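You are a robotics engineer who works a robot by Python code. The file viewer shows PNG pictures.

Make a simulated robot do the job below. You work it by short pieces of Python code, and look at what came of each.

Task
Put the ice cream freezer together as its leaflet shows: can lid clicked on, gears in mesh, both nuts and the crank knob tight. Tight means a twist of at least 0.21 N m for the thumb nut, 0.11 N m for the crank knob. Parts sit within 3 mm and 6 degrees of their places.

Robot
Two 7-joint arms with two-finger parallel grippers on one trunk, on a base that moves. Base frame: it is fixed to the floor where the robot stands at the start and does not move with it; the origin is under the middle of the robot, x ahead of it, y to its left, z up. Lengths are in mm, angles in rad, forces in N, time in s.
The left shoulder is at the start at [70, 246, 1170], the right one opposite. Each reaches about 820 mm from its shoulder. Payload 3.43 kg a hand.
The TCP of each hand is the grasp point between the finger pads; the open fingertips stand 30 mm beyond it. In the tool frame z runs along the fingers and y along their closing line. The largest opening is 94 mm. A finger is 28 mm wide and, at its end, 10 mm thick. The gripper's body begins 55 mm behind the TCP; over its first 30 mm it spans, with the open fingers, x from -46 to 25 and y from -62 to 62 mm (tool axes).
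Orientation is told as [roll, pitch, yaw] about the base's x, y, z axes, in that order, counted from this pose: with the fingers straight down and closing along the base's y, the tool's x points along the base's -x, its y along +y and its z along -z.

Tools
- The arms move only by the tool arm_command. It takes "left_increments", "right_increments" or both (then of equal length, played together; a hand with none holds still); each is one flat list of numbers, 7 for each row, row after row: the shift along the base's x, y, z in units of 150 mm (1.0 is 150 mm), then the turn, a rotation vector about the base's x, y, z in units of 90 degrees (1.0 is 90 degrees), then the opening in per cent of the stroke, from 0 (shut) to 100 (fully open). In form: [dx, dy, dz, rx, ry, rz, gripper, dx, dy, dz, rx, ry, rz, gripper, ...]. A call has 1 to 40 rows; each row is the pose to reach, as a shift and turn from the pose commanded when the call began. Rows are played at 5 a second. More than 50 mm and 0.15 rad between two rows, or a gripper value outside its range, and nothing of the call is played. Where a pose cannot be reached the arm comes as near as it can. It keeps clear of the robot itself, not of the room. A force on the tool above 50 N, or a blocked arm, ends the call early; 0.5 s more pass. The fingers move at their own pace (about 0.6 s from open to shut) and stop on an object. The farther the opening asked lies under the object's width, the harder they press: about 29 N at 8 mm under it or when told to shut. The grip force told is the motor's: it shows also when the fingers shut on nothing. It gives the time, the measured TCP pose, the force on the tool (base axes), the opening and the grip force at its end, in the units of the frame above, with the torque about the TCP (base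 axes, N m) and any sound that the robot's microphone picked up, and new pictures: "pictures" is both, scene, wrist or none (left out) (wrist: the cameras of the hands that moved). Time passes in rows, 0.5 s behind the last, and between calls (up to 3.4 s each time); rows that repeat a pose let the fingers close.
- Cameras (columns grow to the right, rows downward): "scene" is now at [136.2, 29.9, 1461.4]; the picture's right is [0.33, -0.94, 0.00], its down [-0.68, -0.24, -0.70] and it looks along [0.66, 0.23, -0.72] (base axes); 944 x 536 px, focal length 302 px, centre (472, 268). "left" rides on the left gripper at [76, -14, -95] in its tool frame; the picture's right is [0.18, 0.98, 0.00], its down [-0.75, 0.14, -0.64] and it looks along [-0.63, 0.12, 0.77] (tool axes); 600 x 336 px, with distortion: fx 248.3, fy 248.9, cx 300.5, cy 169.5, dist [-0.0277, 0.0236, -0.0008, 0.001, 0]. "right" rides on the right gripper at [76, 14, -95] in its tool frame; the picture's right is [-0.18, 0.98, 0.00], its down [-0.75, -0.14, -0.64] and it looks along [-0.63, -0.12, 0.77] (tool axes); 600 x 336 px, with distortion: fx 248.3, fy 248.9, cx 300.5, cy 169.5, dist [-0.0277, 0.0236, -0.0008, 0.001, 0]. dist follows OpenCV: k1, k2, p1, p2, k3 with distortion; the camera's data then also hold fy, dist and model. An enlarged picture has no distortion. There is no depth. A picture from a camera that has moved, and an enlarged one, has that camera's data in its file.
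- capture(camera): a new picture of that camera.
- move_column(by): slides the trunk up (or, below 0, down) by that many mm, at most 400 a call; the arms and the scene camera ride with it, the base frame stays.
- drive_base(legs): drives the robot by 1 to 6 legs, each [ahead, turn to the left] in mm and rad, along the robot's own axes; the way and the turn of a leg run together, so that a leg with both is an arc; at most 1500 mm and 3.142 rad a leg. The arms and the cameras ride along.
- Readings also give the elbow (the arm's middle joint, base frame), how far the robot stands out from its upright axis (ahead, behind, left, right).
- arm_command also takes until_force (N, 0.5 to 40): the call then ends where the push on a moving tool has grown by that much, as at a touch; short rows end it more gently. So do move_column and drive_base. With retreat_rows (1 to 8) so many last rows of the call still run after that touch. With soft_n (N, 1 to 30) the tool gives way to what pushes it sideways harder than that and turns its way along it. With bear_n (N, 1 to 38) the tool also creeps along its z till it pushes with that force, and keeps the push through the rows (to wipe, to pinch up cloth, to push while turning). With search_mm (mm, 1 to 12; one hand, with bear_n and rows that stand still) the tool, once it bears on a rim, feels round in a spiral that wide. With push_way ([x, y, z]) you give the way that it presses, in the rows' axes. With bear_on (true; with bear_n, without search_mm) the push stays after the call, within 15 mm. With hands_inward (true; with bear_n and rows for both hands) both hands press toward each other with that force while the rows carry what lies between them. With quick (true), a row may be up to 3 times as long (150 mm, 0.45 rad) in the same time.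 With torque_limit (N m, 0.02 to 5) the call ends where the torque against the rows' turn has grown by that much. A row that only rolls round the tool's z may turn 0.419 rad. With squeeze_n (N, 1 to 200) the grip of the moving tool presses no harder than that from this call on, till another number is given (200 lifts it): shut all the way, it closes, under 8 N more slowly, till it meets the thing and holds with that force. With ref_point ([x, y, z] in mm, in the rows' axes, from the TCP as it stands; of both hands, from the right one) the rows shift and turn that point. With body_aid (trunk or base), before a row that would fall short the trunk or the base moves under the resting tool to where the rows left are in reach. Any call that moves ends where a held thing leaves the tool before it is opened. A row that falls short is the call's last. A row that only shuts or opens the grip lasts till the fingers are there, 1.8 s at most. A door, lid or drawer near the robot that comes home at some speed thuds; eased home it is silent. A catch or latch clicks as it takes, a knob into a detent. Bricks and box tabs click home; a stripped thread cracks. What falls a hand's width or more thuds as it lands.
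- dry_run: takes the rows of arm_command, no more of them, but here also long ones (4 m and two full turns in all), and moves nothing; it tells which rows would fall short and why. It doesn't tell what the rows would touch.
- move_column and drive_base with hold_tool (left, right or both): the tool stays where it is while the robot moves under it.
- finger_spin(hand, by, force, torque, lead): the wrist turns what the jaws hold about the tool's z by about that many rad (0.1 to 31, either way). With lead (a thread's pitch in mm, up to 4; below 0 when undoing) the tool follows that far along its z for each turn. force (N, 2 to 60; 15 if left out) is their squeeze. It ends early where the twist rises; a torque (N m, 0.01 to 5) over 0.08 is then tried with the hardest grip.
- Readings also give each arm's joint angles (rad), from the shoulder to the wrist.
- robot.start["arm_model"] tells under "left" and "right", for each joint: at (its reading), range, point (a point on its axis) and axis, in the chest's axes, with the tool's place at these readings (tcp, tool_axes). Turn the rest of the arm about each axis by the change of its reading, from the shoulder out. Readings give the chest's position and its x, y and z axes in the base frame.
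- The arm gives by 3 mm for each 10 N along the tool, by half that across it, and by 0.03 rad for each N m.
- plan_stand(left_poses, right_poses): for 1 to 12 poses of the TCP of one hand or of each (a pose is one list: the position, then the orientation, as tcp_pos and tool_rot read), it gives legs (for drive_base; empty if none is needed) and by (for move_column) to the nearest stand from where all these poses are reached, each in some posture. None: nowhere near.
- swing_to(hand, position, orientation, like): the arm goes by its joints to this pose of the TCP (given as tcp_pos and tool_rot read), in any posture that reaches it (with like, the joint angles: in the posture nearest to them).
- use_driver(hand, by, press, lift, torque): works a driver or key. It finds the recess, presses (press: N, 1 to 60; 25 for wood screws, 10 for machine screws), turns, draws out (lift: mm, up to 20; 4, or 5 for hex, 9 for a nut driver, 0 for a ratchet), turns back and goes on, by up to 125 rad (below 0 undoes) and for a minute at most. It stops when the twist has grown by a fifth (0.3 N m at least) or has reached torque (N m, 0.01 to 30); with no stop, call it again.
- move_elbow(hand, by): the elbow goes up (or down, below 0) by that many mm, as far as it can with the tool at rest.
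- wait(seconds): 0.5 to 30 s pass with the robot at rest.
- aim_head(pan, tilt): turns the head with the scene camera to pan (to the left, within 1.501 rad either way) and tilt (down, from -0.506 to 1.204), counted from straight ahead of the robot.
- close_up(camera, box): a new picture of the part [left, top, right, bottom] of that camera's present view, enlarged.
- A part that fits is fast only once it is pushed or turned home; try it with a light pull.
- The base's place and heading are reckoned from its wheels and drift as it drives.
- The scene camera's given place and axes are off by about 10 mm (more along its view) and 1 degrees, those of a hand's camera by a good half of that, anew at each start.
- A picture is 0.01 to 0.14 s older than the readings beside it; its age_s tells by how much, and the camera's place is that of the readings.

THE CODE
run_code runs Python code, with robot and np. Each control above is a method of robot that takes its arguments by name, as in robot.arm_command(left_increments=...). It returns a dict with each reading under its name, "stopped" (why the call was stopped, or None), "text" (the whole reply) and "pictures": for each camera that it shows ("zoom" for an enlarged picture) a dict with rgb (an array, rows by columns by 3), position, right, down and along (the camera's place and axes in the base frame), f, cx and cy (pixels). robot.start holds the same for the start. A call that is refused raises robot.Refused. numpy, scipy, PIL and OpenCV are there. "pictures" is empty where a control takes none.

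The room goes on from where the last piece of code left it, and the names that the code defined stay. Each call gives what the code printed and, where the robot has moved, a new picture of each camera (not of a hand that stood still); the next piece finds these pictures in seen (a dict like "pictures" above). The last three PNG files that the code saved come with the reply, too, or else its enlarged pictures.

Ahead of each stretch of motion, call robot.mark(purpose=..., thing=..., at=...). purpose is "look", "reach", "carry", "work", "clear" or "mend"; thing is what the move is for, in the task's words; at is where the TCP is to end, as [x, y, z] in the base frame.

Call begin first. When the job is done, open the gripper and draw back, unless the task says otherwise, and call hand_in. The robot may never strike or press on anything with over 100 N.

Request:
begin()

```text
The code runs in /workdir/runs/start0.
time_s: 0.0
left_tcp_pos: [462.3, 328.5, 1126.2]
left_tool_rot: [0.001, 0.0, -0.001]
left_ft_force: [0.1, -0.6, 0.8]
left_ft_torque: [0.02, 0.02, 0.0]
left_gripper_width: 93.8
left_gripper_force: 0.0
left_joint angles: [2.902, -0.072, -0.279, 1.841, 0.508, -1.288, 0.033]
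left_elbow: [165.8, 234.0, 1447.0]
right_tcp_pos: [481.6, -88.3, 1134.4]
right_tool_rot: [0.001, 0.0, -0.001]
right_ft_force: [0.2, -0.1, -0.1]
right_ft_torque: [0.02, 0.03, -0.03]
right_gripper_width: 93.9
right_gripper_force: 0.0
right_joint angles: [2.463, 0.384, 0.913, 1.655, 1.895, 1.62, -2.728]
right_elbow: [258.5, -333.7, 1372.6]
trunk travel left (down, up): [-750.0, 90.0]
robot x, y, heading: [0.6, 0.8, 0.002]
stands out: [536.0, 272.0, 391.0, 409.0]
chest position: [-0.0, -0.1, 1169.2]
chest axes: [[1.0, 0.0, -0.0001], [0.0, 1.0, 0.0], [0.0001, 0.0, 1.0]]
head pan, tilt: [0.333, 0.801]
at 0 s; pictures: scene, right, left
```

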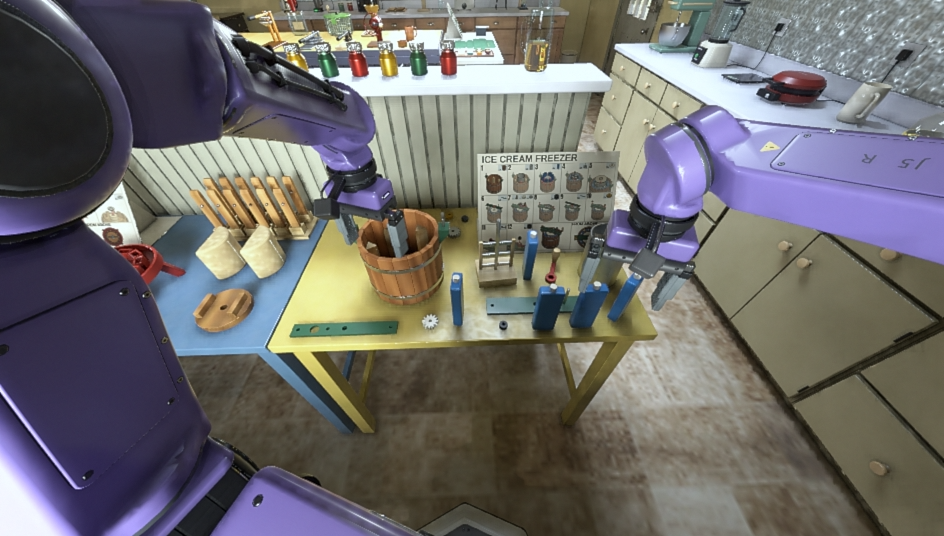

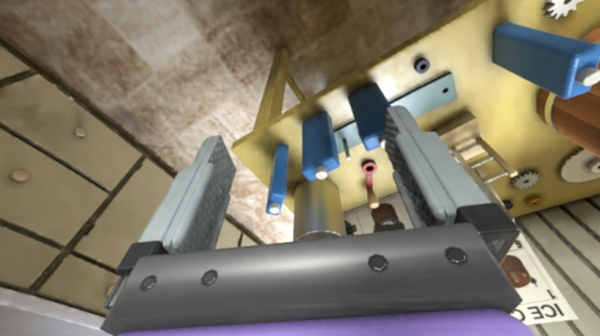

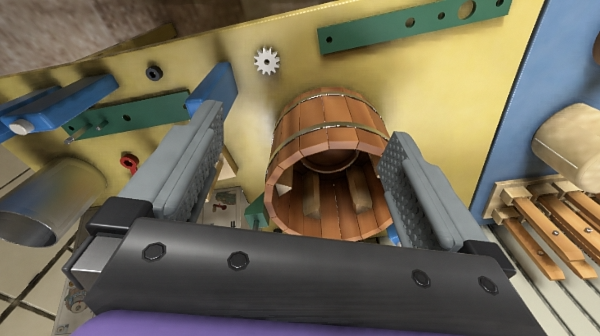

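```python
from PIL import Image
import cv2, json
print(robot.start.keys())
def save(p,name,scale=1):
    im=Image.fromarray(p['rgb'].astype(np.uint8))
    if scale!=1: im=im.resize((int(im.width*scale),int(im.height*scale)),Image.LANCZOS)
    im.save(name)
r=robot.close_up(camera='scene',box=[470,145,630,255])
z=r['pictures']['zoom']; print({k:v for k,v in z.items() if k!='rgb'}, z['rgb'].shape)
save(z,'a.png')
r=robot.close_up(camera='scene',box=[340,190,520,340])
save(r['pictures']['zoom'],'b.png')
r=robot.close_up(camera='scene',box=[470,215,670,345])
save(r['pictures']['zoom'],'c.png')
```

```text
dict_keys(['stopped', 'text', 'time_s', 'left_tcp_pos', 'left_tool_rot', 'left_ft_force', 'left_ft_torque', 'left_gripper_width', 'left_gripper_force', 'left_joint angles', 'left_elbow', 'right_tcp_pos', 'right_tool_rot', 'right_ft_force', 'right_ft_torque', 'right_gripper_width', 'right_gripper_force', 'right_joint angles', 'right_elbow', 'trunk travel left (down, up)', 'robot x, y, heading', 'stands out', 'chest position', 'chest axes', 'head pan, tilt', 'pictures', 'arm_model'])
{'position': array([ 136.2,   29.9, 1461.4]), 'right': array([ 0.3275, -0.9449,  0.    ]), 'down': array([-0.679 , -0.2354, -0.6954]), 'along': array([ 0.657 ,  0.2277, -0.7186]), 'f': 1470.8, 'cx': 91.9, 'cy': 599.3, 'age_s': 0.031} (536, 944, 3)
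at 0 s; pictures: a.png, b.png, c.png
```

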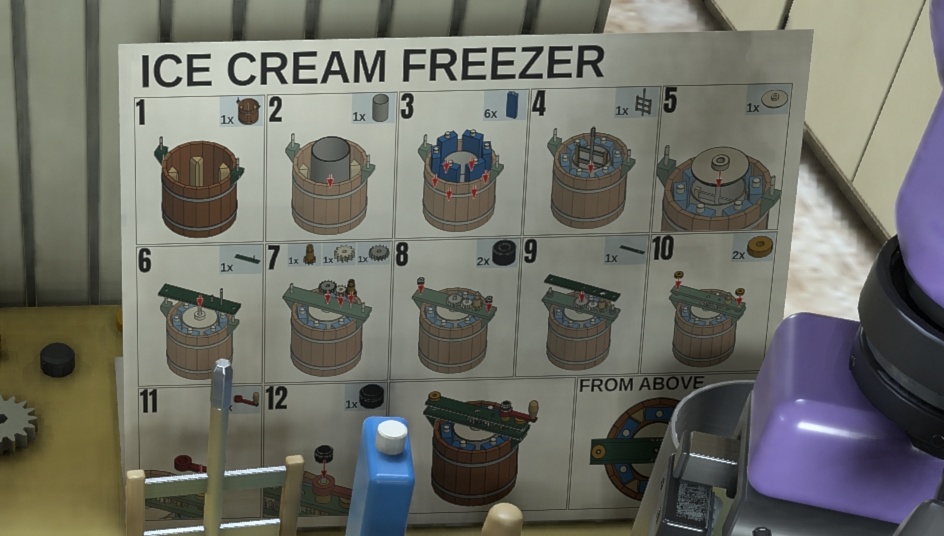

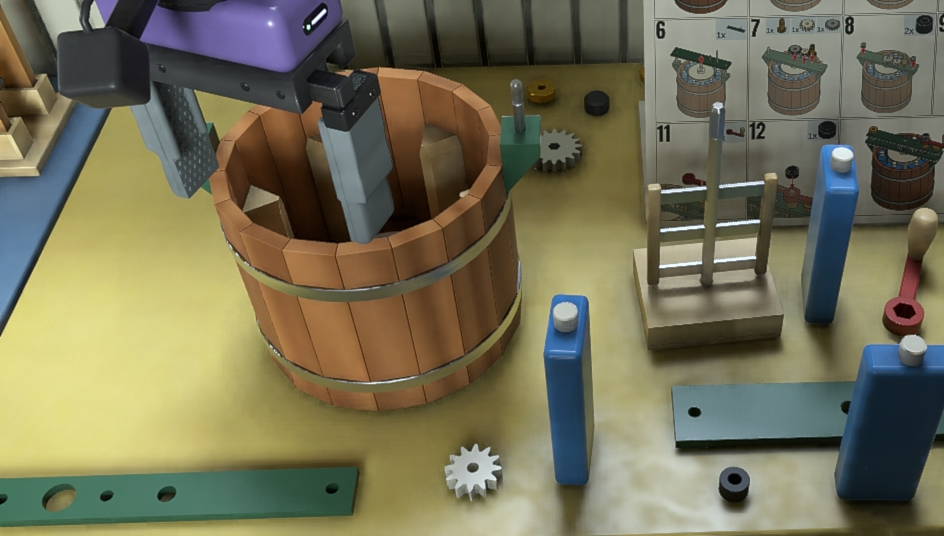

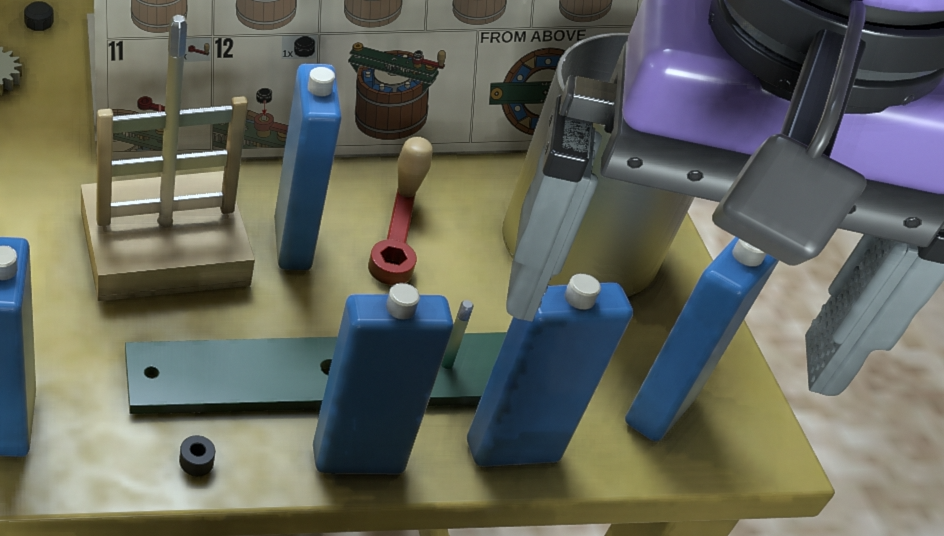

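```python
def zoom(cam,box,name,scale=1):
    r=robot.close_up(camera=cam,box=box)
    z=r['pictures']['zoom']
    save(z,name,scale)
    return z
zoom('scene',[476,162,548,198],'a.png',1.5)
zoom('scene',[545,160,622,198],'b.png',1.5)
zoom('scene',[476,192,548,228],'c.png',1.5)
```

```text
at 0 s; pictures: a.png, b.png, c.png
```

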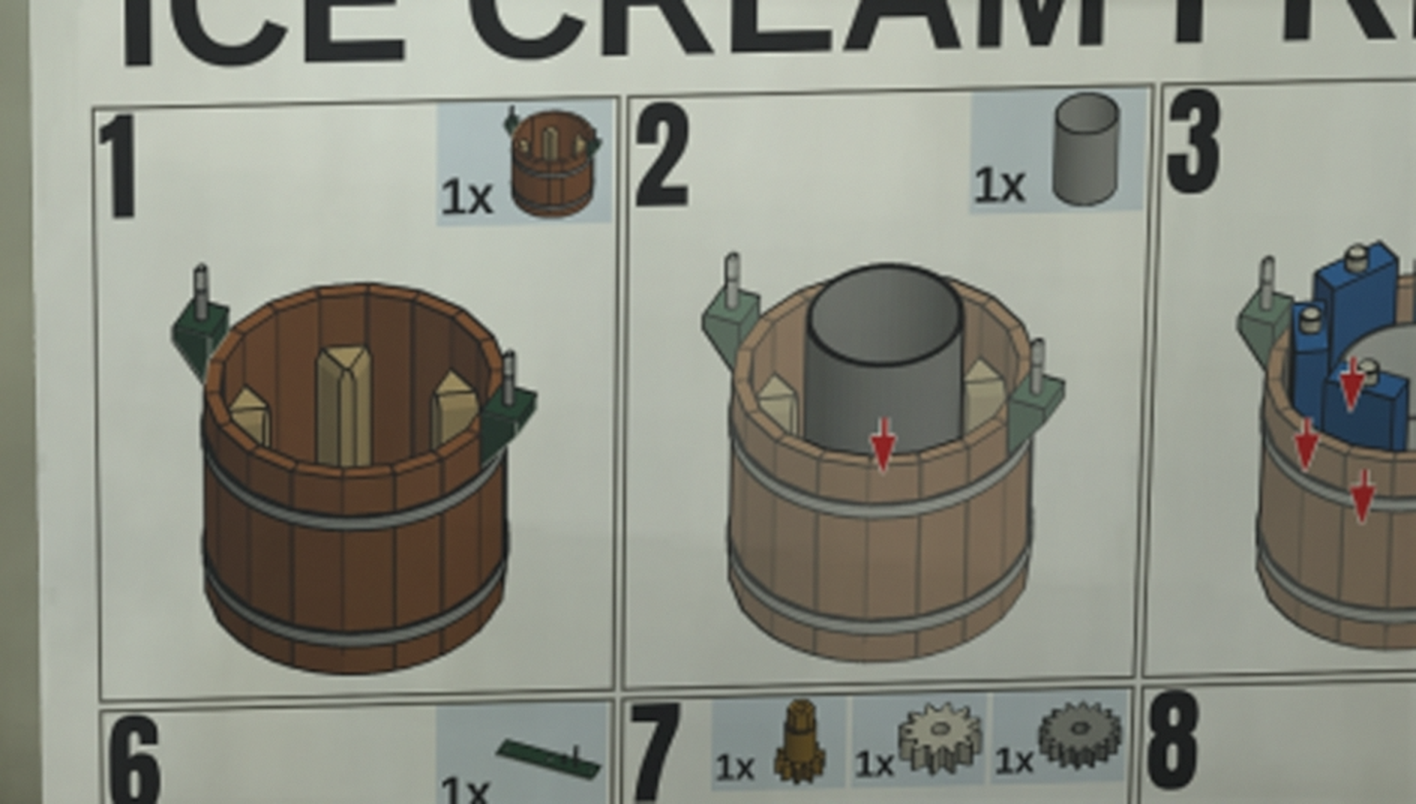

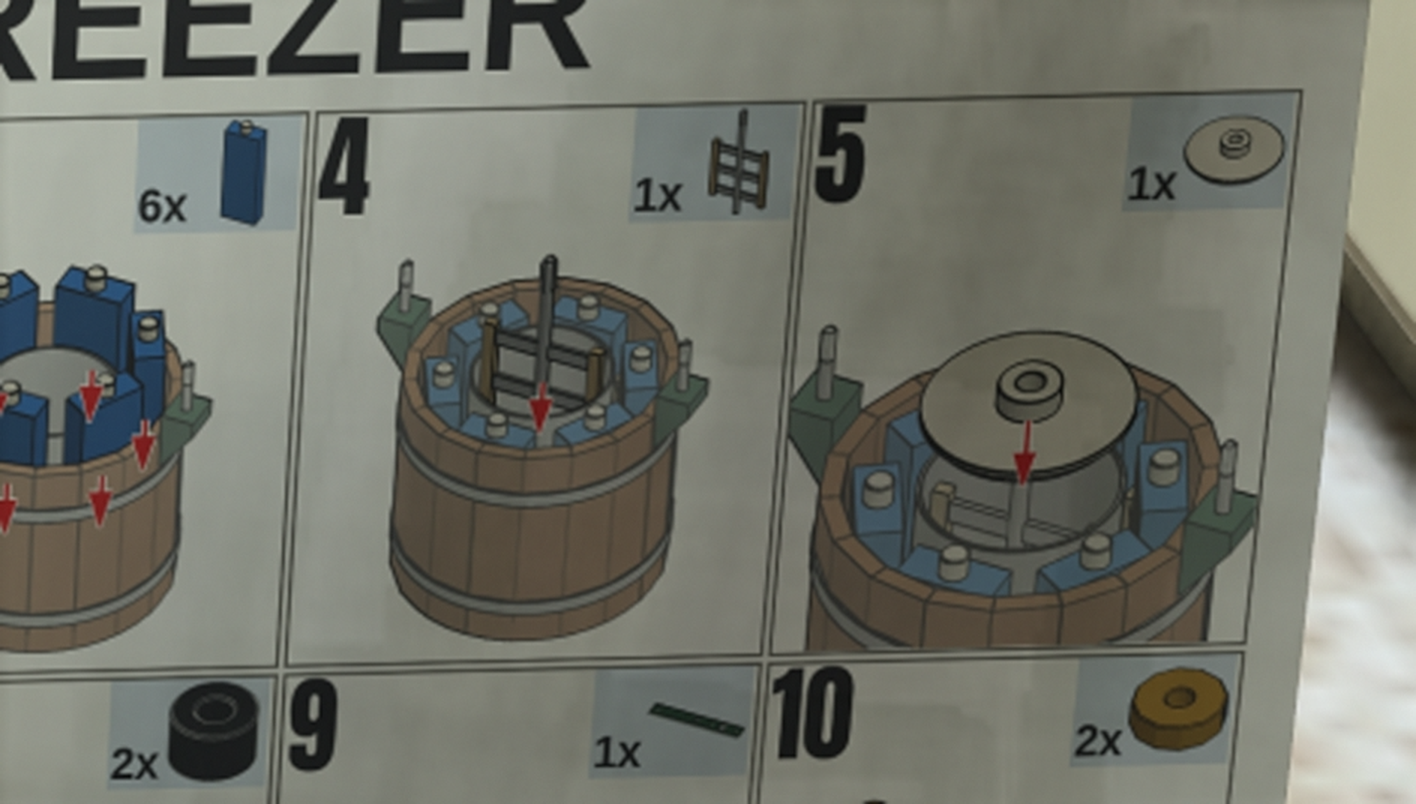

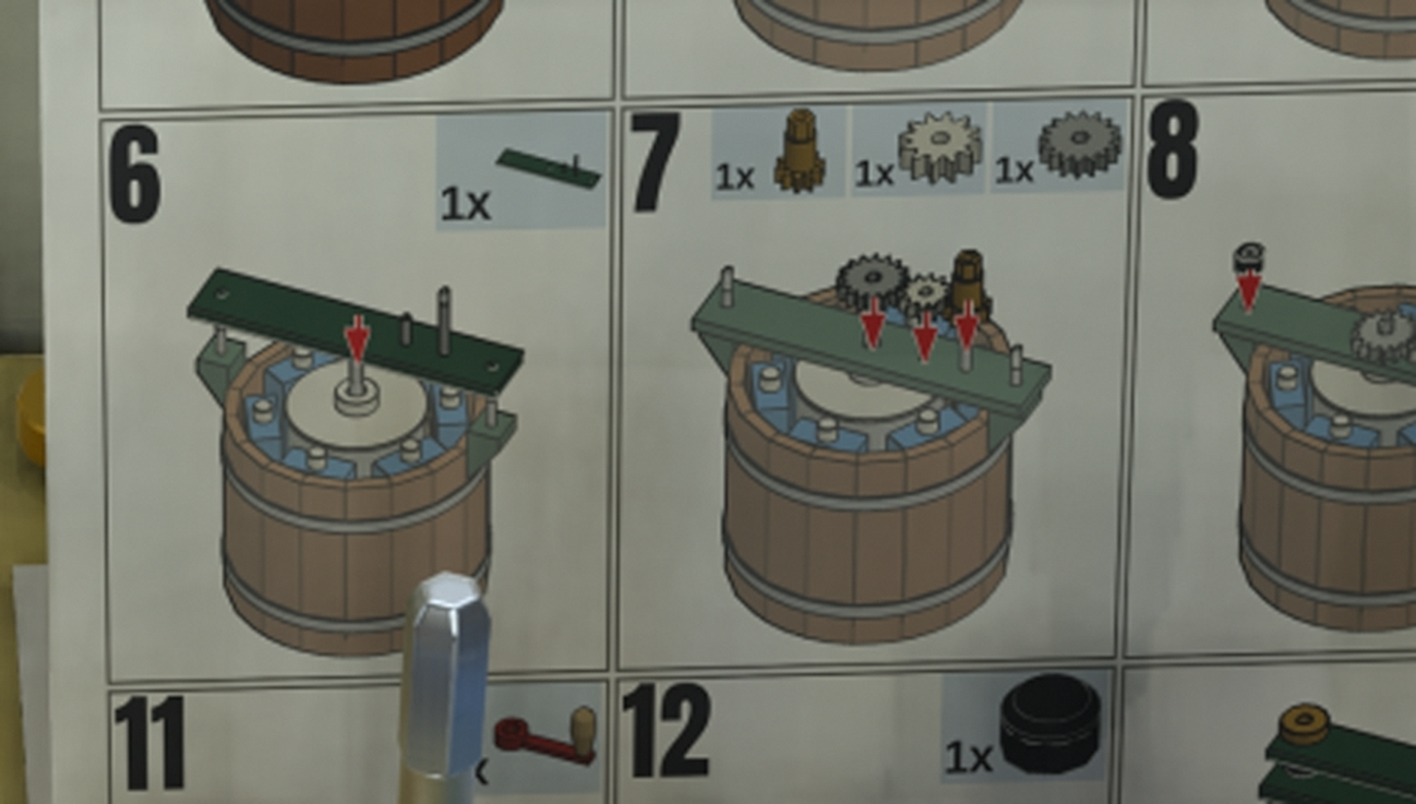

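```python
zoom('scene',[530,190,610,228],'a.png',1.5)
zoom('scene',[476,220,548,256],'b.png',1.5)
zoom('scene',[530,220,602,256],'c.png',1.5)
print(robot.start['arm_model'])
```

```text
{'left': {'at': [2.90213, -0.07138, -0.27978, 1.84045, 0.50824, -1.28718, 0.03264], 'range': [[-1.15192, 2.96706], [-0.40143, 2.56563], [-2.56563, 2.56563], [0.03491, 2.51327], [-2.86234, 2.86234], [-2.86234, 2.86234], [-3.00197, 3.00197]], 'point': [[69.8, 177.0, 0.1], [69.8, 246.2, 0.1], [90.4, 240.0, 84.3], [166.1, 233.7, 274.5], [270.4, 264.3, 251.4], [461.8, 329.0, 146.9], [461.8, 329.0, 91.9]], 'axis': [[0.0, -1.0, 0.0], [-0.9715, 0.0, 0.2371], [-0.2364, 0.0714, -0.969], [-0.252, 0.9587, 0.1321], [-0.8415, -0.2845, 0.4593], [-0.0289, -0.8656, 0.4999], [-0.0007, -0.0003, 1.0]], 'slides': [False, False, False, False, False, False, False], 'tcp': [461.9, 329.1, -43.1], 'tool_axes': [[-1.0, 0.0003, -0.0007], [0.0003, 1.0, 0.0003], [0.0007, 0.0003, -1.0]]}, 'right': {'at': [2.46249, 0.38432, 0.91351, 1.65544, 1.89473, 1.61949, -2.72725], 'range': [[-1.15192, 2.96706], [-0.40143, 2.56563], [-2.56563, 2.56563], [0.03491, 2.51327], [-2.86234, 2.86234], [-2.86234, 2.86234], [-3.00197, 3.00197]], 'point': [[69.8, -177.1, 0.1], [69.8, -246.3, 0.1], [120.4, -278.9, 62.7], [258.0, -333.1, 204.4], [342.2, -260.7, 202.6], [481.0, -87.1, 154.1], [481.0, -87.1, 99.1]], 'axis': [[0.0, -1.0, 0.0], [0.7783, 0.0, -0.628], [0.5822, -0.3749, 0.7215], [-0.4723, 0.5664, 0.6754], [0.6103, 0.763, -0.2131], [-0.347, 0.7935, -0.5], [0.0005, 0.0004, -1.0]], 'slides': [False, False, False, False, False, False, False], 'tcp': [481.1, -87.1, -35.9], 'tool_axes': [[-1.0, 0.0017, -0.0005], [0.0017, 1.0, 0.0004], [0.0005, 0.0004, -1.0]]}}
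at 0 s; pictures: a.png, b.png, c.png
```

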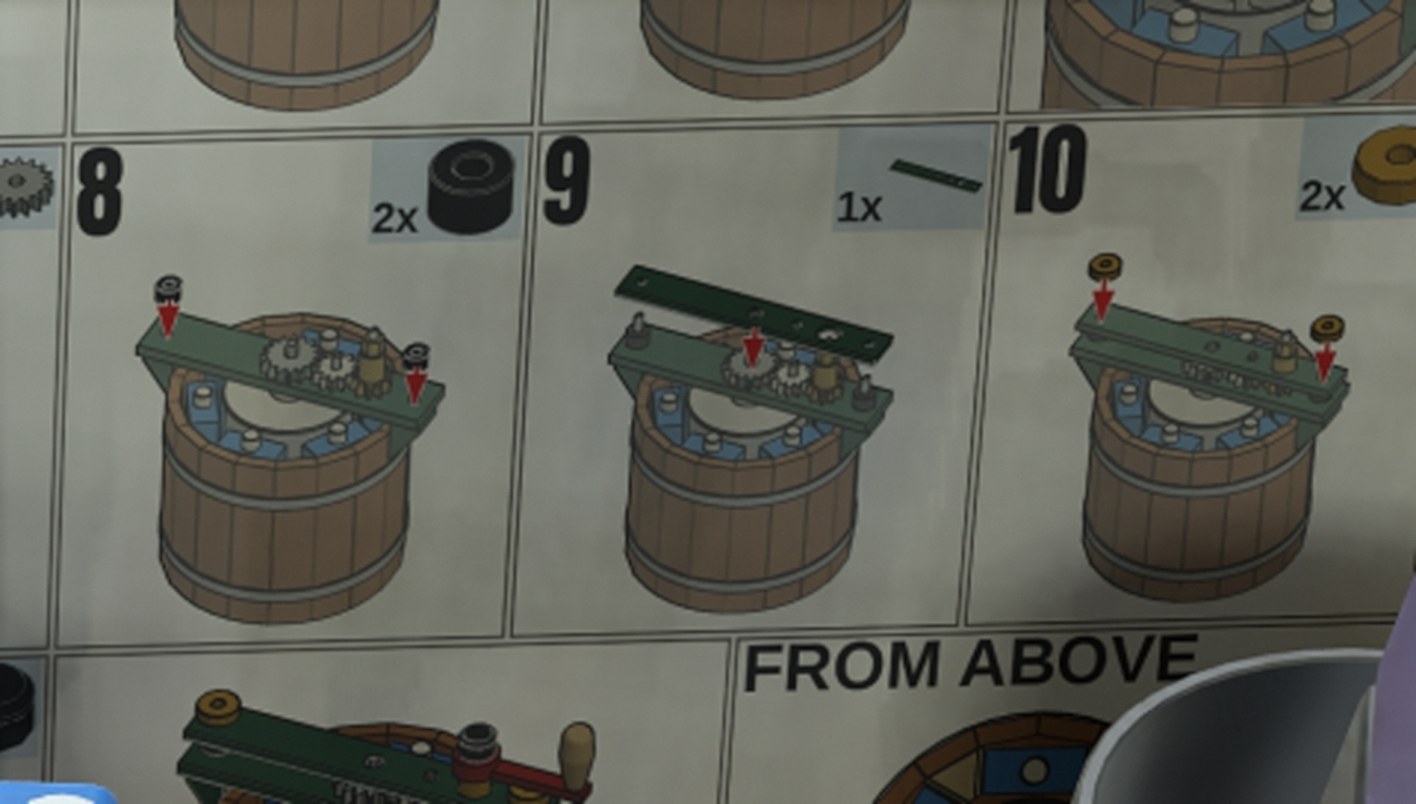

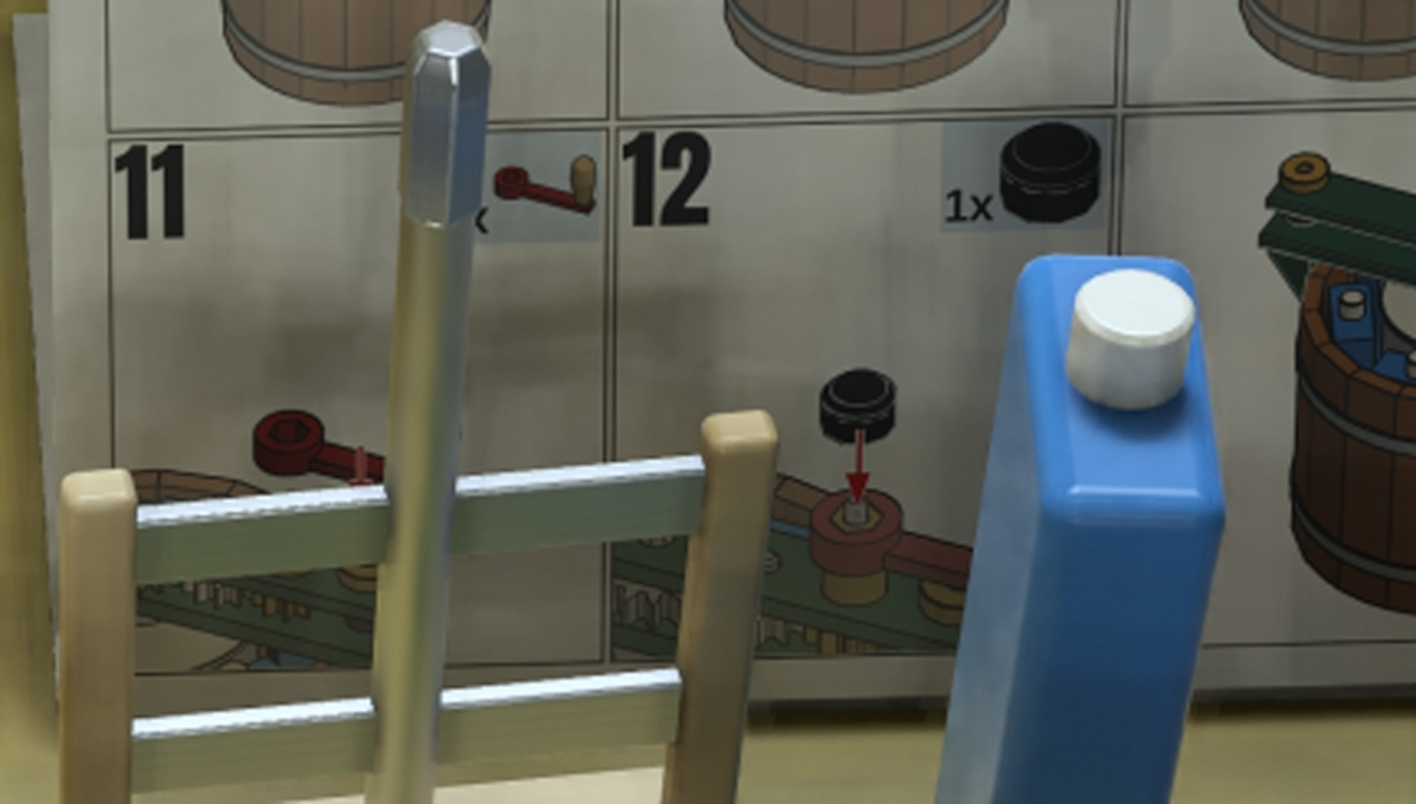

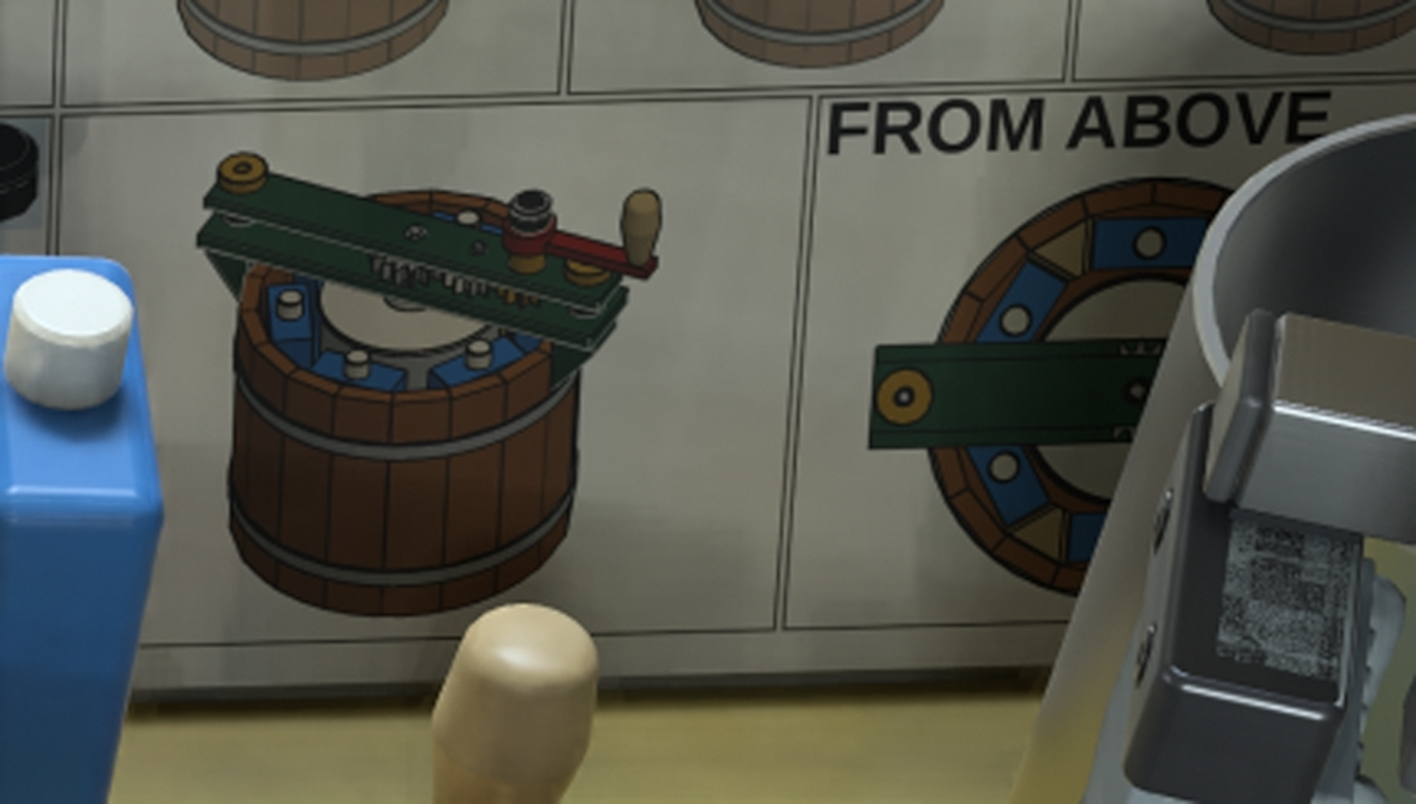

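```python
S0=robot.start['pictures']
for k,v in S0.items(): print(k,{a:b for a,b in v.items() if a!='rgb'})
zR1=zoom('right',[400,0,600,230],'a.png',1.5)
zL1=zoom('left',[180,60,440,260],'b.png',1.5)
zR2=zoom('right',[220,40,480,250],'c.png',1.5)
print({a:b for a,b in zR1.items() if a!='rgb'}, zR1['rgb'].shape)
```

```text
scene {'position': array([ 136.2,   29.9, 1461.4]), 'right': array([ 0.3275, -0.9449,  0.    ]), 'down': array([-0.679 , -0.2354, -0.6954]), 'along': array([ 0.657 ,  0.2277, -0.7186]), 'f': 301.8, 'cx': 472.0, 'cy': 268.0, 'age_s': 0.031}
right {'position': array([ 404.8,  -73.2, 1229.3]), 'right': array([ 1.853e-01,  9.827e-01, -8.000e-04]), 'down': array([ 0.7539, -0.1416,  0.6415]), 'along': array([ 0.6303, -0.1195, -0.7671]), 'f': 248.3, 'cx': 300.5, 'cy': 169.5, 'fy': 248.9, 'dist': array([-0.0277,  0.0236, -0.0008,  0.001 ,  0.    ]), 'model': 'radial', 'age_s': 0.043}
left {'position': array([ 386.2,  314. , 1222. ]), 'right': array([-1.843e-01,  9.829e-01,  6.000e-04]), 'down': array([0.7527, 0.1407, 0.6433]), 'along': array([ 0.6321,  0.1191, -0.7657]), 'f': 248.3, 'cx': 300.5, 'cy': 169.5, 'fy': 248.9, 'dist': array([-0.0277,  0.0236, -0.0008,  0.001 ,  0.    ]), 'model': 'radial', 'age_s': 0.042}
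{'position': array([ 404.8,  -73.2, 1229.3]), 'right': array([ 1.853e-01,  9.827e-01, -8.000e-04]), 'down': array([ 0.7539, -0.1416,  0.6415]), 'along': array([ 0.6303, -0.1195, -0.7671]), 'f': 356.9, 'cx': 155.0, 'cy': 244.3, 'age_s': 0.043} (332, 600, 3)
at 0 s; pictures: a.png, b.png, c.png
```

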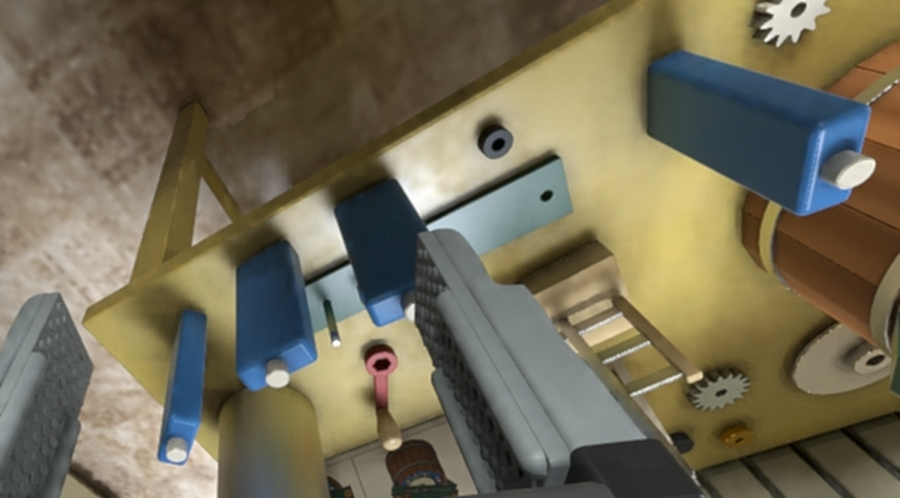

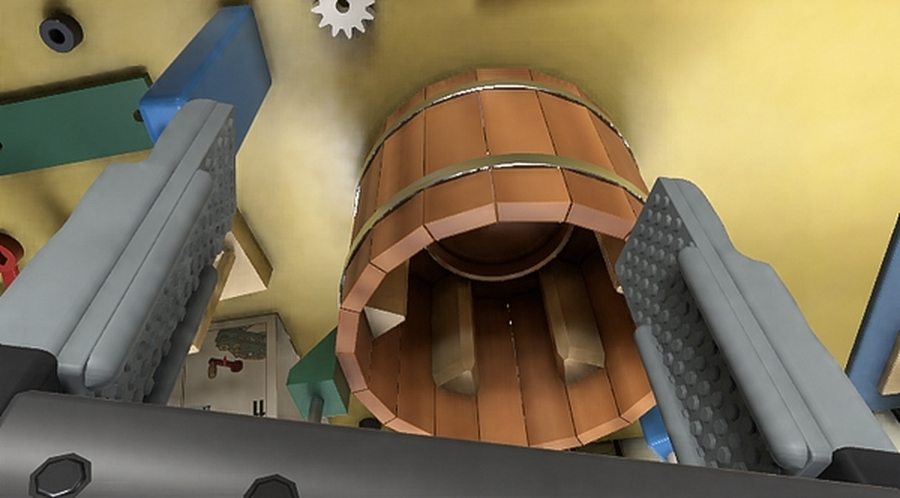

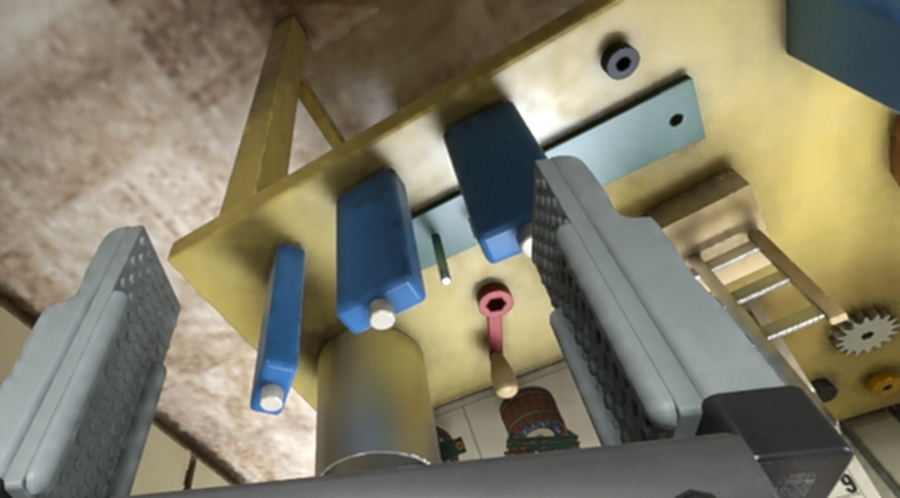

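```python
from scipy.spatial.transform import Rotation as Rot
from scipy.optimize import least_squares
np.set_printoptions(precision=1,suppress=True,linewidth=160)
def ray(p,u,v):
    fx=p['f']; fy=p.get('fy',fx)
    if 'dist' in p and p['dist'] is not None:
        K=np.array([[fx,0,p['cx']],[0,fy,p['cy']],[0,0,1.]])
        xy=cv2.undistortPoints(np.array([[[u,v]]],float),K,np.array(p['dist'],float))[0,0]
        x,y=xy
    else:
        x=(u-p['cx'])/fx; y=(v-p['cy'])/fy
    d=np.array(p['right'])*x+np.array(p['down'])*y+np.array(p['along'])
    return np.array(p['position'],float), d/np.linalg.norm(d)
def onz(p,u,v,z):
    o,d=ray(p,u,v); return o+d*(z-o[2])/d[2]
def proj(p,P):
    P=np.atleast_2d(np.array(P,float))-np.array(p['position'])
    zc=P@np.array(p['along']); x=P@np.array(p['right'])/zc; y=P@np.array(p['down'])/zc
    fx=p['f']; fy=p.get('fy',fx)
    if 'dist' in p and p['dist'] is not None:
        k1,k2,p1,p2,k3=p['dist']; r2=x*x+y*y; q=1+k1*r2+k2*r2*r2+k3*r2**3
        x,y=x*q+2*p1*x*y+p2*(r2+2*x*x), y*q+p1*(r2+2*y*y)+2*p2*x*y
    return np.squeeze(np.stack([x*fx+p['cx'],y*fy+p['cy']],-1))
def tri(*obs):
    A=np.zeros((3,3)); b=np.zeros(3); rs=[]
    for p,u,v in obs:
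        o,d=ray(p,u,v); M=np.eye(3)-np.outer(d,d); A+=M; b+=M@o; rs.append((o,d))
    X=np.linalg.solve(A,b)
    return X,[round(float(np.linalg.norm(np.cross(X-o,d))),1) for o,d in rs]
sc,L0,R0=S0['scene'],S0['left'],S0['right']
zb=zoom('scene',[340,190,520,340],'a.png'); zc=zoom('scene',[470,215,670,345],'b.png')
# spacer top
print('spacer',tri((zb,734,477),(zR1,497/1.5,143/1.5),(zL1,58/1.5,35/1.5)))
print('white gear',tri((zb,473,467),(zR1,798/1.5,9/1.5),(zL1,343/1.5,5/1.5)))
print('plate hole',tri((zb,694,412),(zR1,546/1.5,196/1.5)))
print('crank hole',tri((zc,393,257),(zR1,381/1.5,363/1.5)))
print('grey gear',tri((zb,553,146),(zR1,720/1.5,392/1.5)))
print('pack1 cap',tri((zb,565,311),(zR1,856/1.5,172/1.5)))
print('pack cap',tri((zc,584,285),(zR1,277/1.5,377/1.5)))
print('table corner',tri((zc,833,490),(zR1,84/1.5,321/1.5)))
print('pin top',tri((zc,467,304),(zR1,336/1.5,343/1.5)))
```

```text
spacer (array([571.2,  98.6, 808.5]), [2.5, 1.4, 1.3])
white gear (array([518.5, 281.2, 807.8]), [4.6, 2.0, 3.1])
plate hole (array([616.5, 139.8, 814.1]), [1.5, 1.5])
crank hole (array([759.6,   7.4, 823.4]), [1.0, 1.0])
grey gear (array([864.7, 350.7, 821.9]), [1.0, 1.0])
pack1 cap (array([556.5, 213.6, 961.5]), [1.3, 1.3])
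pack cap (array([644.2, -88.3, 954.9]), [0.7, 0.7])
table corner (array([ 672.9, -273.4,  802.7]), [2.6, 2.6])
pin top (array([685.6, -39.7, 874.6]), [1.3, 1.3])
at 0 s; pictures: a.png, b.png
```

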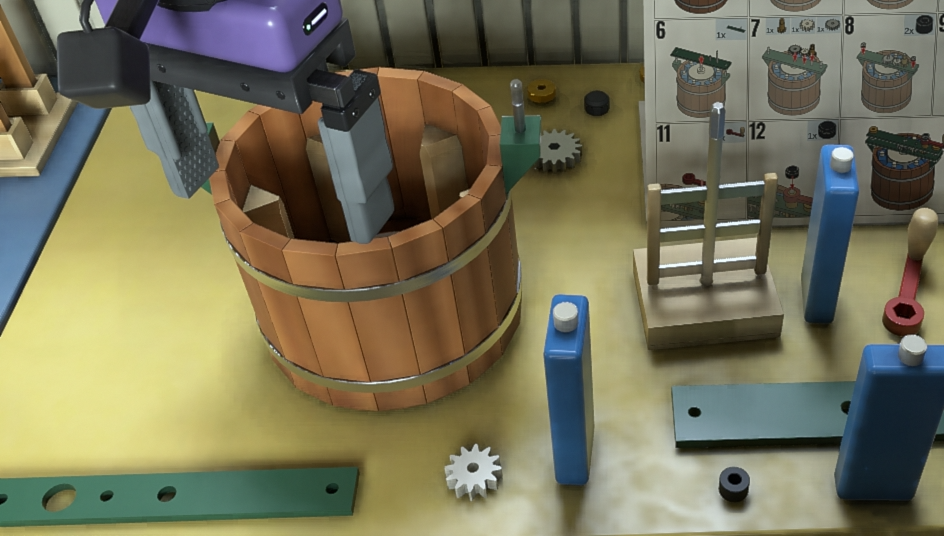

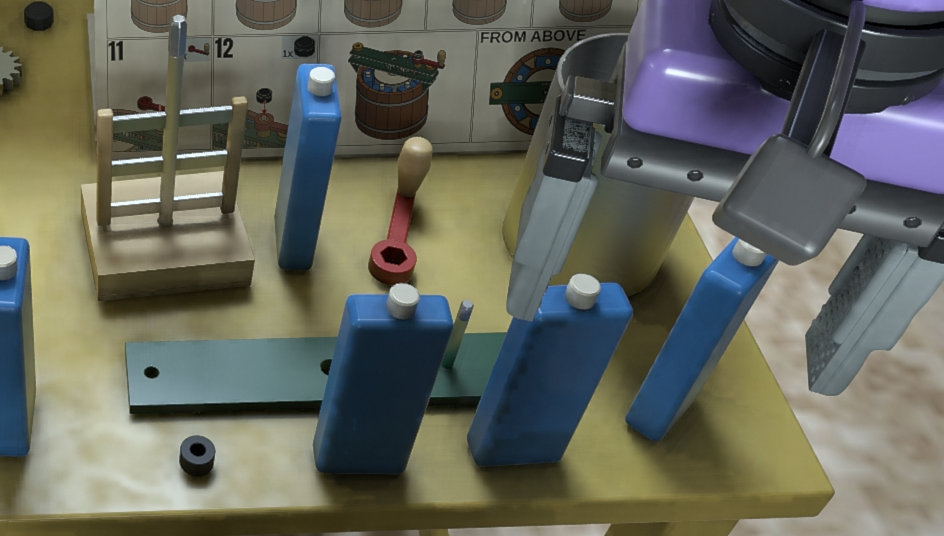

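```python
def ortho(p,z,x0,x1,y0,y1,res=1.0,grid=100):
    xs=np.arange(x1,x0,-res); ys=np.arange(y1,y0,-res)
    X,Y=np.meshgrid(xs,ys,indexing='ij')
    uv=proj(p,np.stack([X.ravel(),Y.ravel(),np.full(X.size,z)],-1)).reshape(X.shape+(2,)).astype(np.float32)
    im=cv2.remap(np.ascontiguousarray(p['rgb']).astype(np.uint8),uv[...,0]-0.5*0,uv[...,1],cv2.INTER_CUBIC)
    if grid:
        for x in np.arange(np.ceil(x0/grid)*grid,x1,grid):
            r=int(round((x1-x)/res)); cv2.line(im,(0,r),(im.shape[1],r),(255,255,255),1); cv2.putText(im,str(int(x)),(2,r-2),0,0.45,(255,0,0),1)
        for y in np.arange(np.ceil(y0/grid)*grid,y1,grid):
            c=int(round((y1-y)/res)); cv2.line(im,(c,0),(c,im.shape[0]),(255,255,255),1); cv2.putText(im,str(int(y)),(c+2,12),0,0.45,(255,0,0),1)
    return im
Image.fromarray(ortho(sc,802,250,1250,-400,1000,1.0)).save('a.png')
for n,uv in dict(FL=(267,346),FR=(657,333),BL=(330,214)).items(): print(n,onz(sc,*uv,802))
for z in (100,200,300,400): print('base',z,onz(sc,465,504,z))
zoom('scene',[250,320,680,536],'b.png')
zoom('scene',[290,150,490,270],'c.png',1.5)
```

```text
FL [326.4 623.5 802. ]
FR [ 676.5 -275.5  802. ]
BL [829.1 822.7 802. ]
base 100 [263.9 100.6 100. ]
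base 200 [254.6  95.4 200. ]
base 300 [245.2  90.2 300. ]
base 400 [235.8  85.  400. ]
at 0 s; pictures: a.png, b.png, c.png
```

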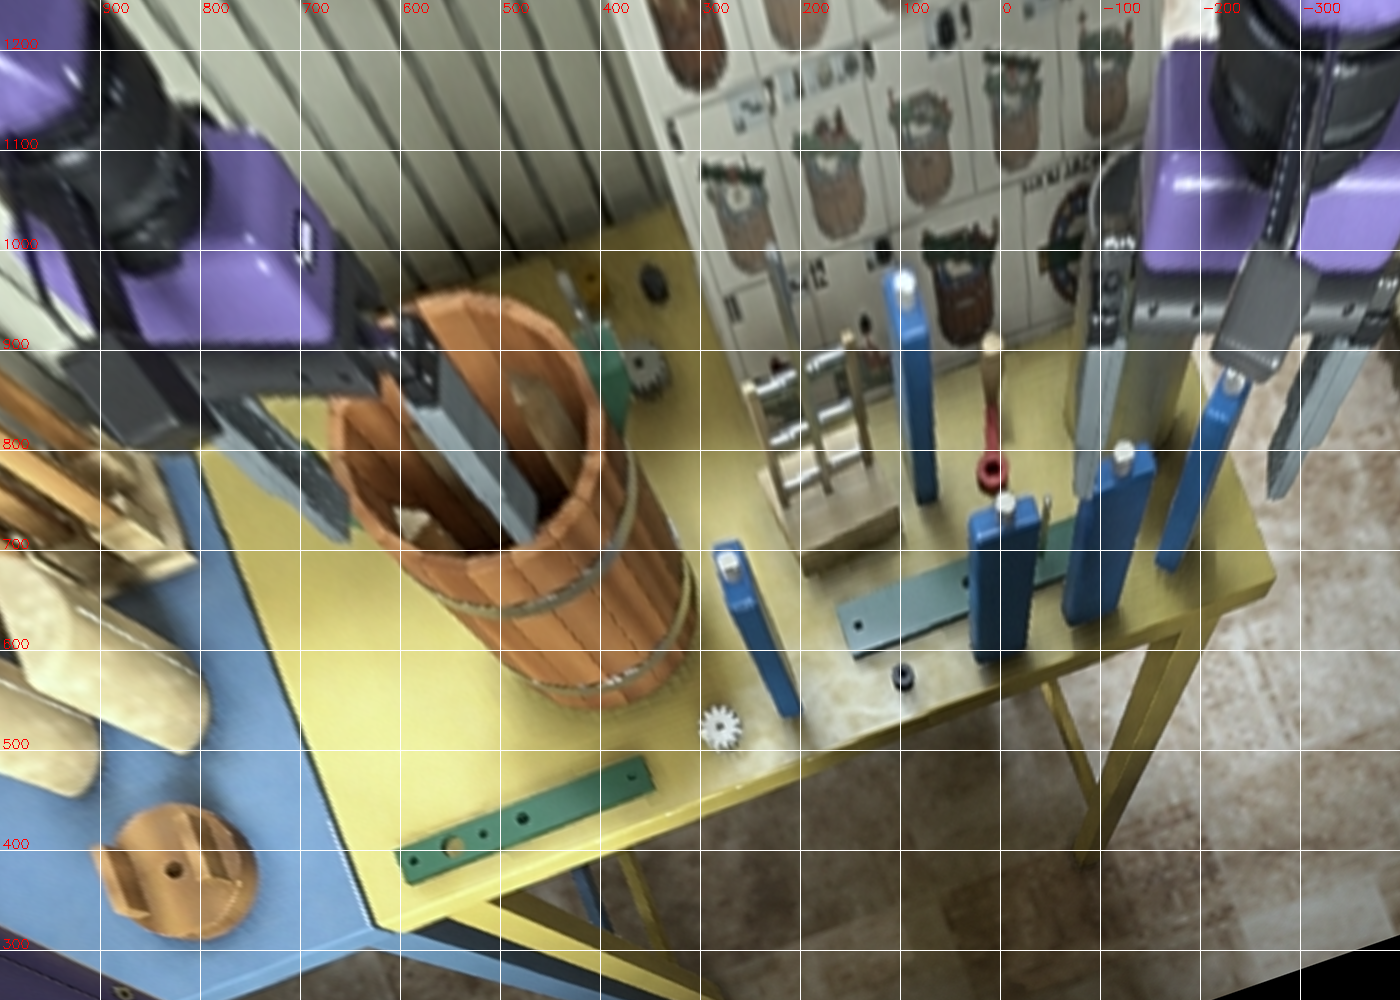

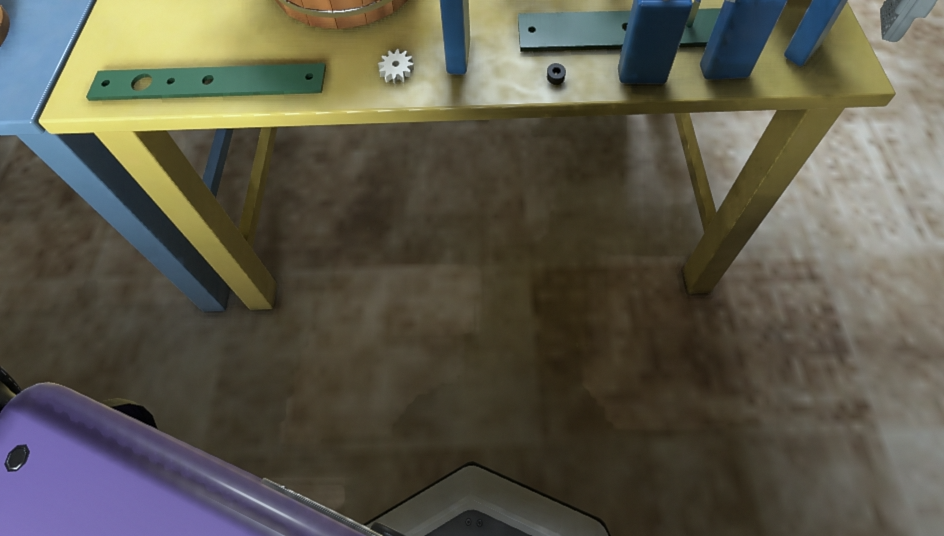

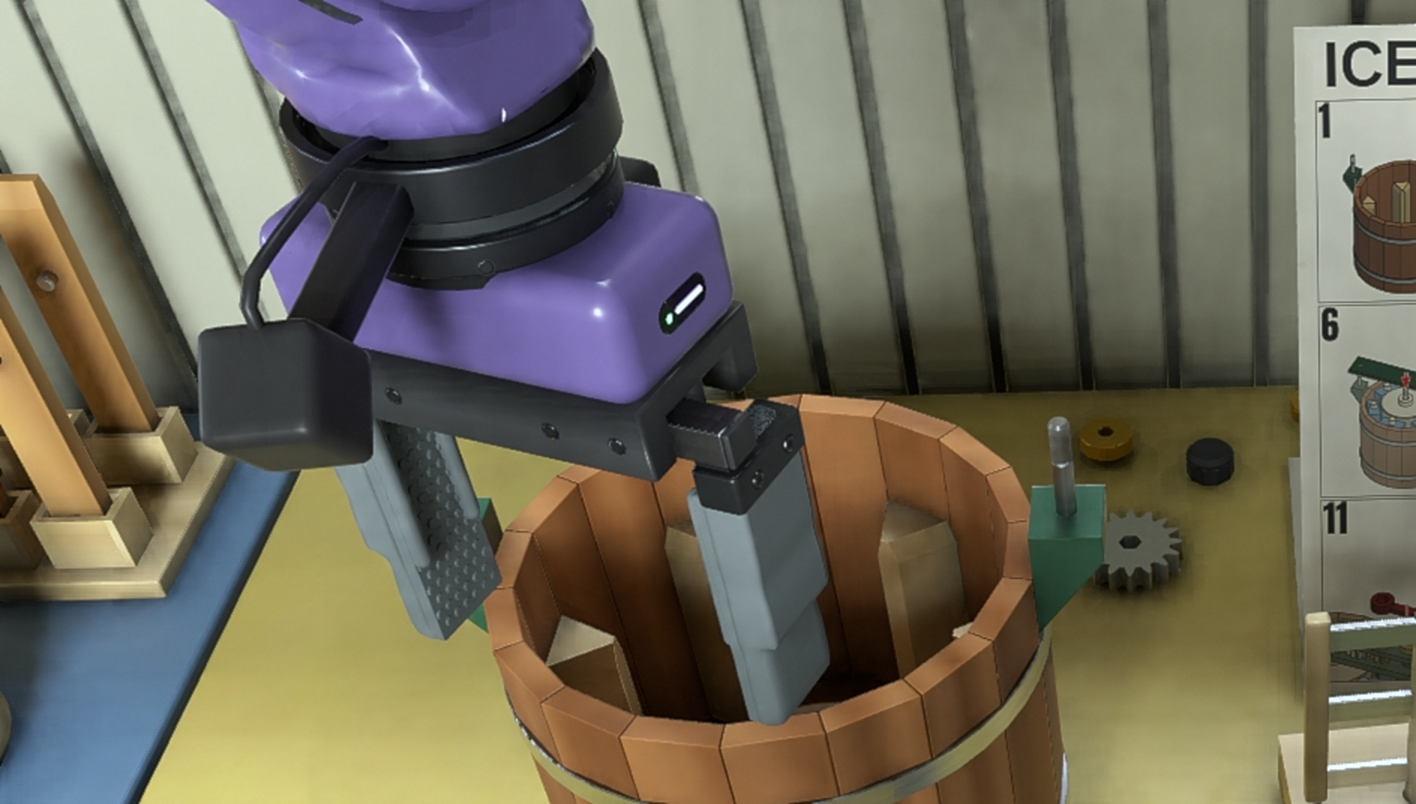

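```python
TH=0.371; U=np.array([np.cos(TH),np.sin(TH),0]); V=np.array([-np.sin(TH),np.cos(TH),0])
def uv_(P): P=np.array(P); return np.array([P@U,P@V,P[2]])
zt=zoom('scene',[290,150,490,270],'c.png',1.5)
print('stud R',tri((zt,1058/1.5,422/1.5),(zL1,314/1.5,425/1.5)))
print('lug corner',tri((zt,1105/1.5,538/1.5),(zL1,288/1.5,384/1.5)))
print('rib',tri((zt,568/1.5,618/1.5),(zL1,620/1.5,292/1.5)))
for z in (960,970,980):
    pts=np.array([onz(zt,u/1.5,v/1.5,z) for u,v in [(487,592),(494,650),(543,705),(622,737),(722,752),(828,738),(921,698),(992,641),(1031,579),(1031,519),(1011,468),(956,425),(884,403),(800,397)]])
    f=lambda q:np.hypot(pts[:,0]-q[0],pts[:,1]-q[1])-q[2]
    s=least_squares(f,[640,420,100]); print(z,s.x,uv_([*s.x[:2],z]),np.abs(s.fun).max())
    pts=np.array([onz(zL1,u/1.5,v/1.5,z) for u,v in [(495,201),(570,201),(424,222),(370,263),(342,308),(336,354),(352,394),(385,426)]])
    s=least_squares(f,[640,420,100]); print('  L',s.x,np.abs(s.fun).max())
print('can',onz(zc,504,225,802),onz(zc,640,297,802),onz(zR1,219/1.5,420/1.5,802),onz(zR1,318/1.5,415/1.5,802),onz(zR1,268/1.5,388/1.5,802))
print('leaflet bottom',uv_(onz(zc,95,157,802)),uv_(onz(zc,520,152,802)))
for n,P in dict(gear=onz(zt,1130/1.5,543/1.5,814),nut=onz(zt,1106/1.5,432/1.5,810),knob=onz(zt,1210/1.5,450/1.5,816),nut2=onz(zt,1318/1.5,398/1.5,810),lid=onz(zR1,872/1.5,360/1.5,822),dash=onz(zc,166,222,835),p6=onz(zL1,660/1.5,440/1.5,900)).items(): print(n,P,uv_(P))
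for z in (1000,1020,1040): print('dash top',uv_(onz(zc,178,18,z)))
for z in (1040,1060,1080): print('leaflet top',uv_(onz(sc,477,154,z)),uv_(onz(sc,619,151,z)))
print('counter',[uv_(onz(sc,480,93,z)) for z in (1100,1150,1200)])
```

```text
stud R (array([ 700.7,  305.3, 1006.7]), [6.6, 6.6])
lug corner (array([692.9, 284.4, 973.8]), [2.2, 2.2])
rib (array([604.6, 472.1, 949.9]), [0.2, 0.2])
960 [651.7 411.  106.3] [756.4 146.8 960. ] 2.1632592321833073
  L [656.8 423.8 115.1] 1.330633465368507
970 [641.4 403.4 104.2] [744.  143.4 970. ] 2.120114694858742
  L [646.4 419.6 110.7] 1.2798459277083651
980 [631.1 395.8 102. ] [731.7 140.1 980. ] 2.076970133674493
  L [636.1 415.4 106.3] 1.229058388303784
can [837.6 -65.6 802. ] [ 797.6 -161.7  802. ] [ 831.  -169.5  802. ] [843.7 -58.4 802. ] [ 792.7 -107.8  802. ]
leaflet bottom [840.8 -68.8 802. ] [ 834.2 -399.3  802. ]
gear [871.6 352.9 814. ] [940.2  12.9 814. ]
nut [960.1 402.2 810. ] [1040.6   26.8  810. ]
knob [955.7 340.6 816. ] [1014.1  -29.1  816. ]
nut2 [1027.7  303.5  810. ] [1067.8  -89.7  810. ]
lid [847.2 481.3 822. ] [964.  141.4 822. ]
dash [728.1 162.5 835. ] [ 737.5 -112.5  835. ]
p6 [805.4 603.7 900. ] [969.5 270.6 900. ]
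dash top [ 751.8 -111.8 1000. ]
dash top [ 725.2 -107.9 1020. ]
dash top [ 698.6 -104.  1040. ]
leaflet top [1030.2  -70.2 1040. ] [1034.1 -512.5 1040. ]
leaflet top [ 987.8  -67.9 1060. ] [ 991.6 -489.2 1060. ]
leaflet top [ 945.5  -65.6 1080. ] [ 949.  -465.9 1080. ]
counter [array([1410.1,  -99.4, 1100. ]), array([1234.1,  -88.7, 1150. ]), array([1058.1,  -77.9, 1200. ])]
at 0 s; pictures: c.png
```

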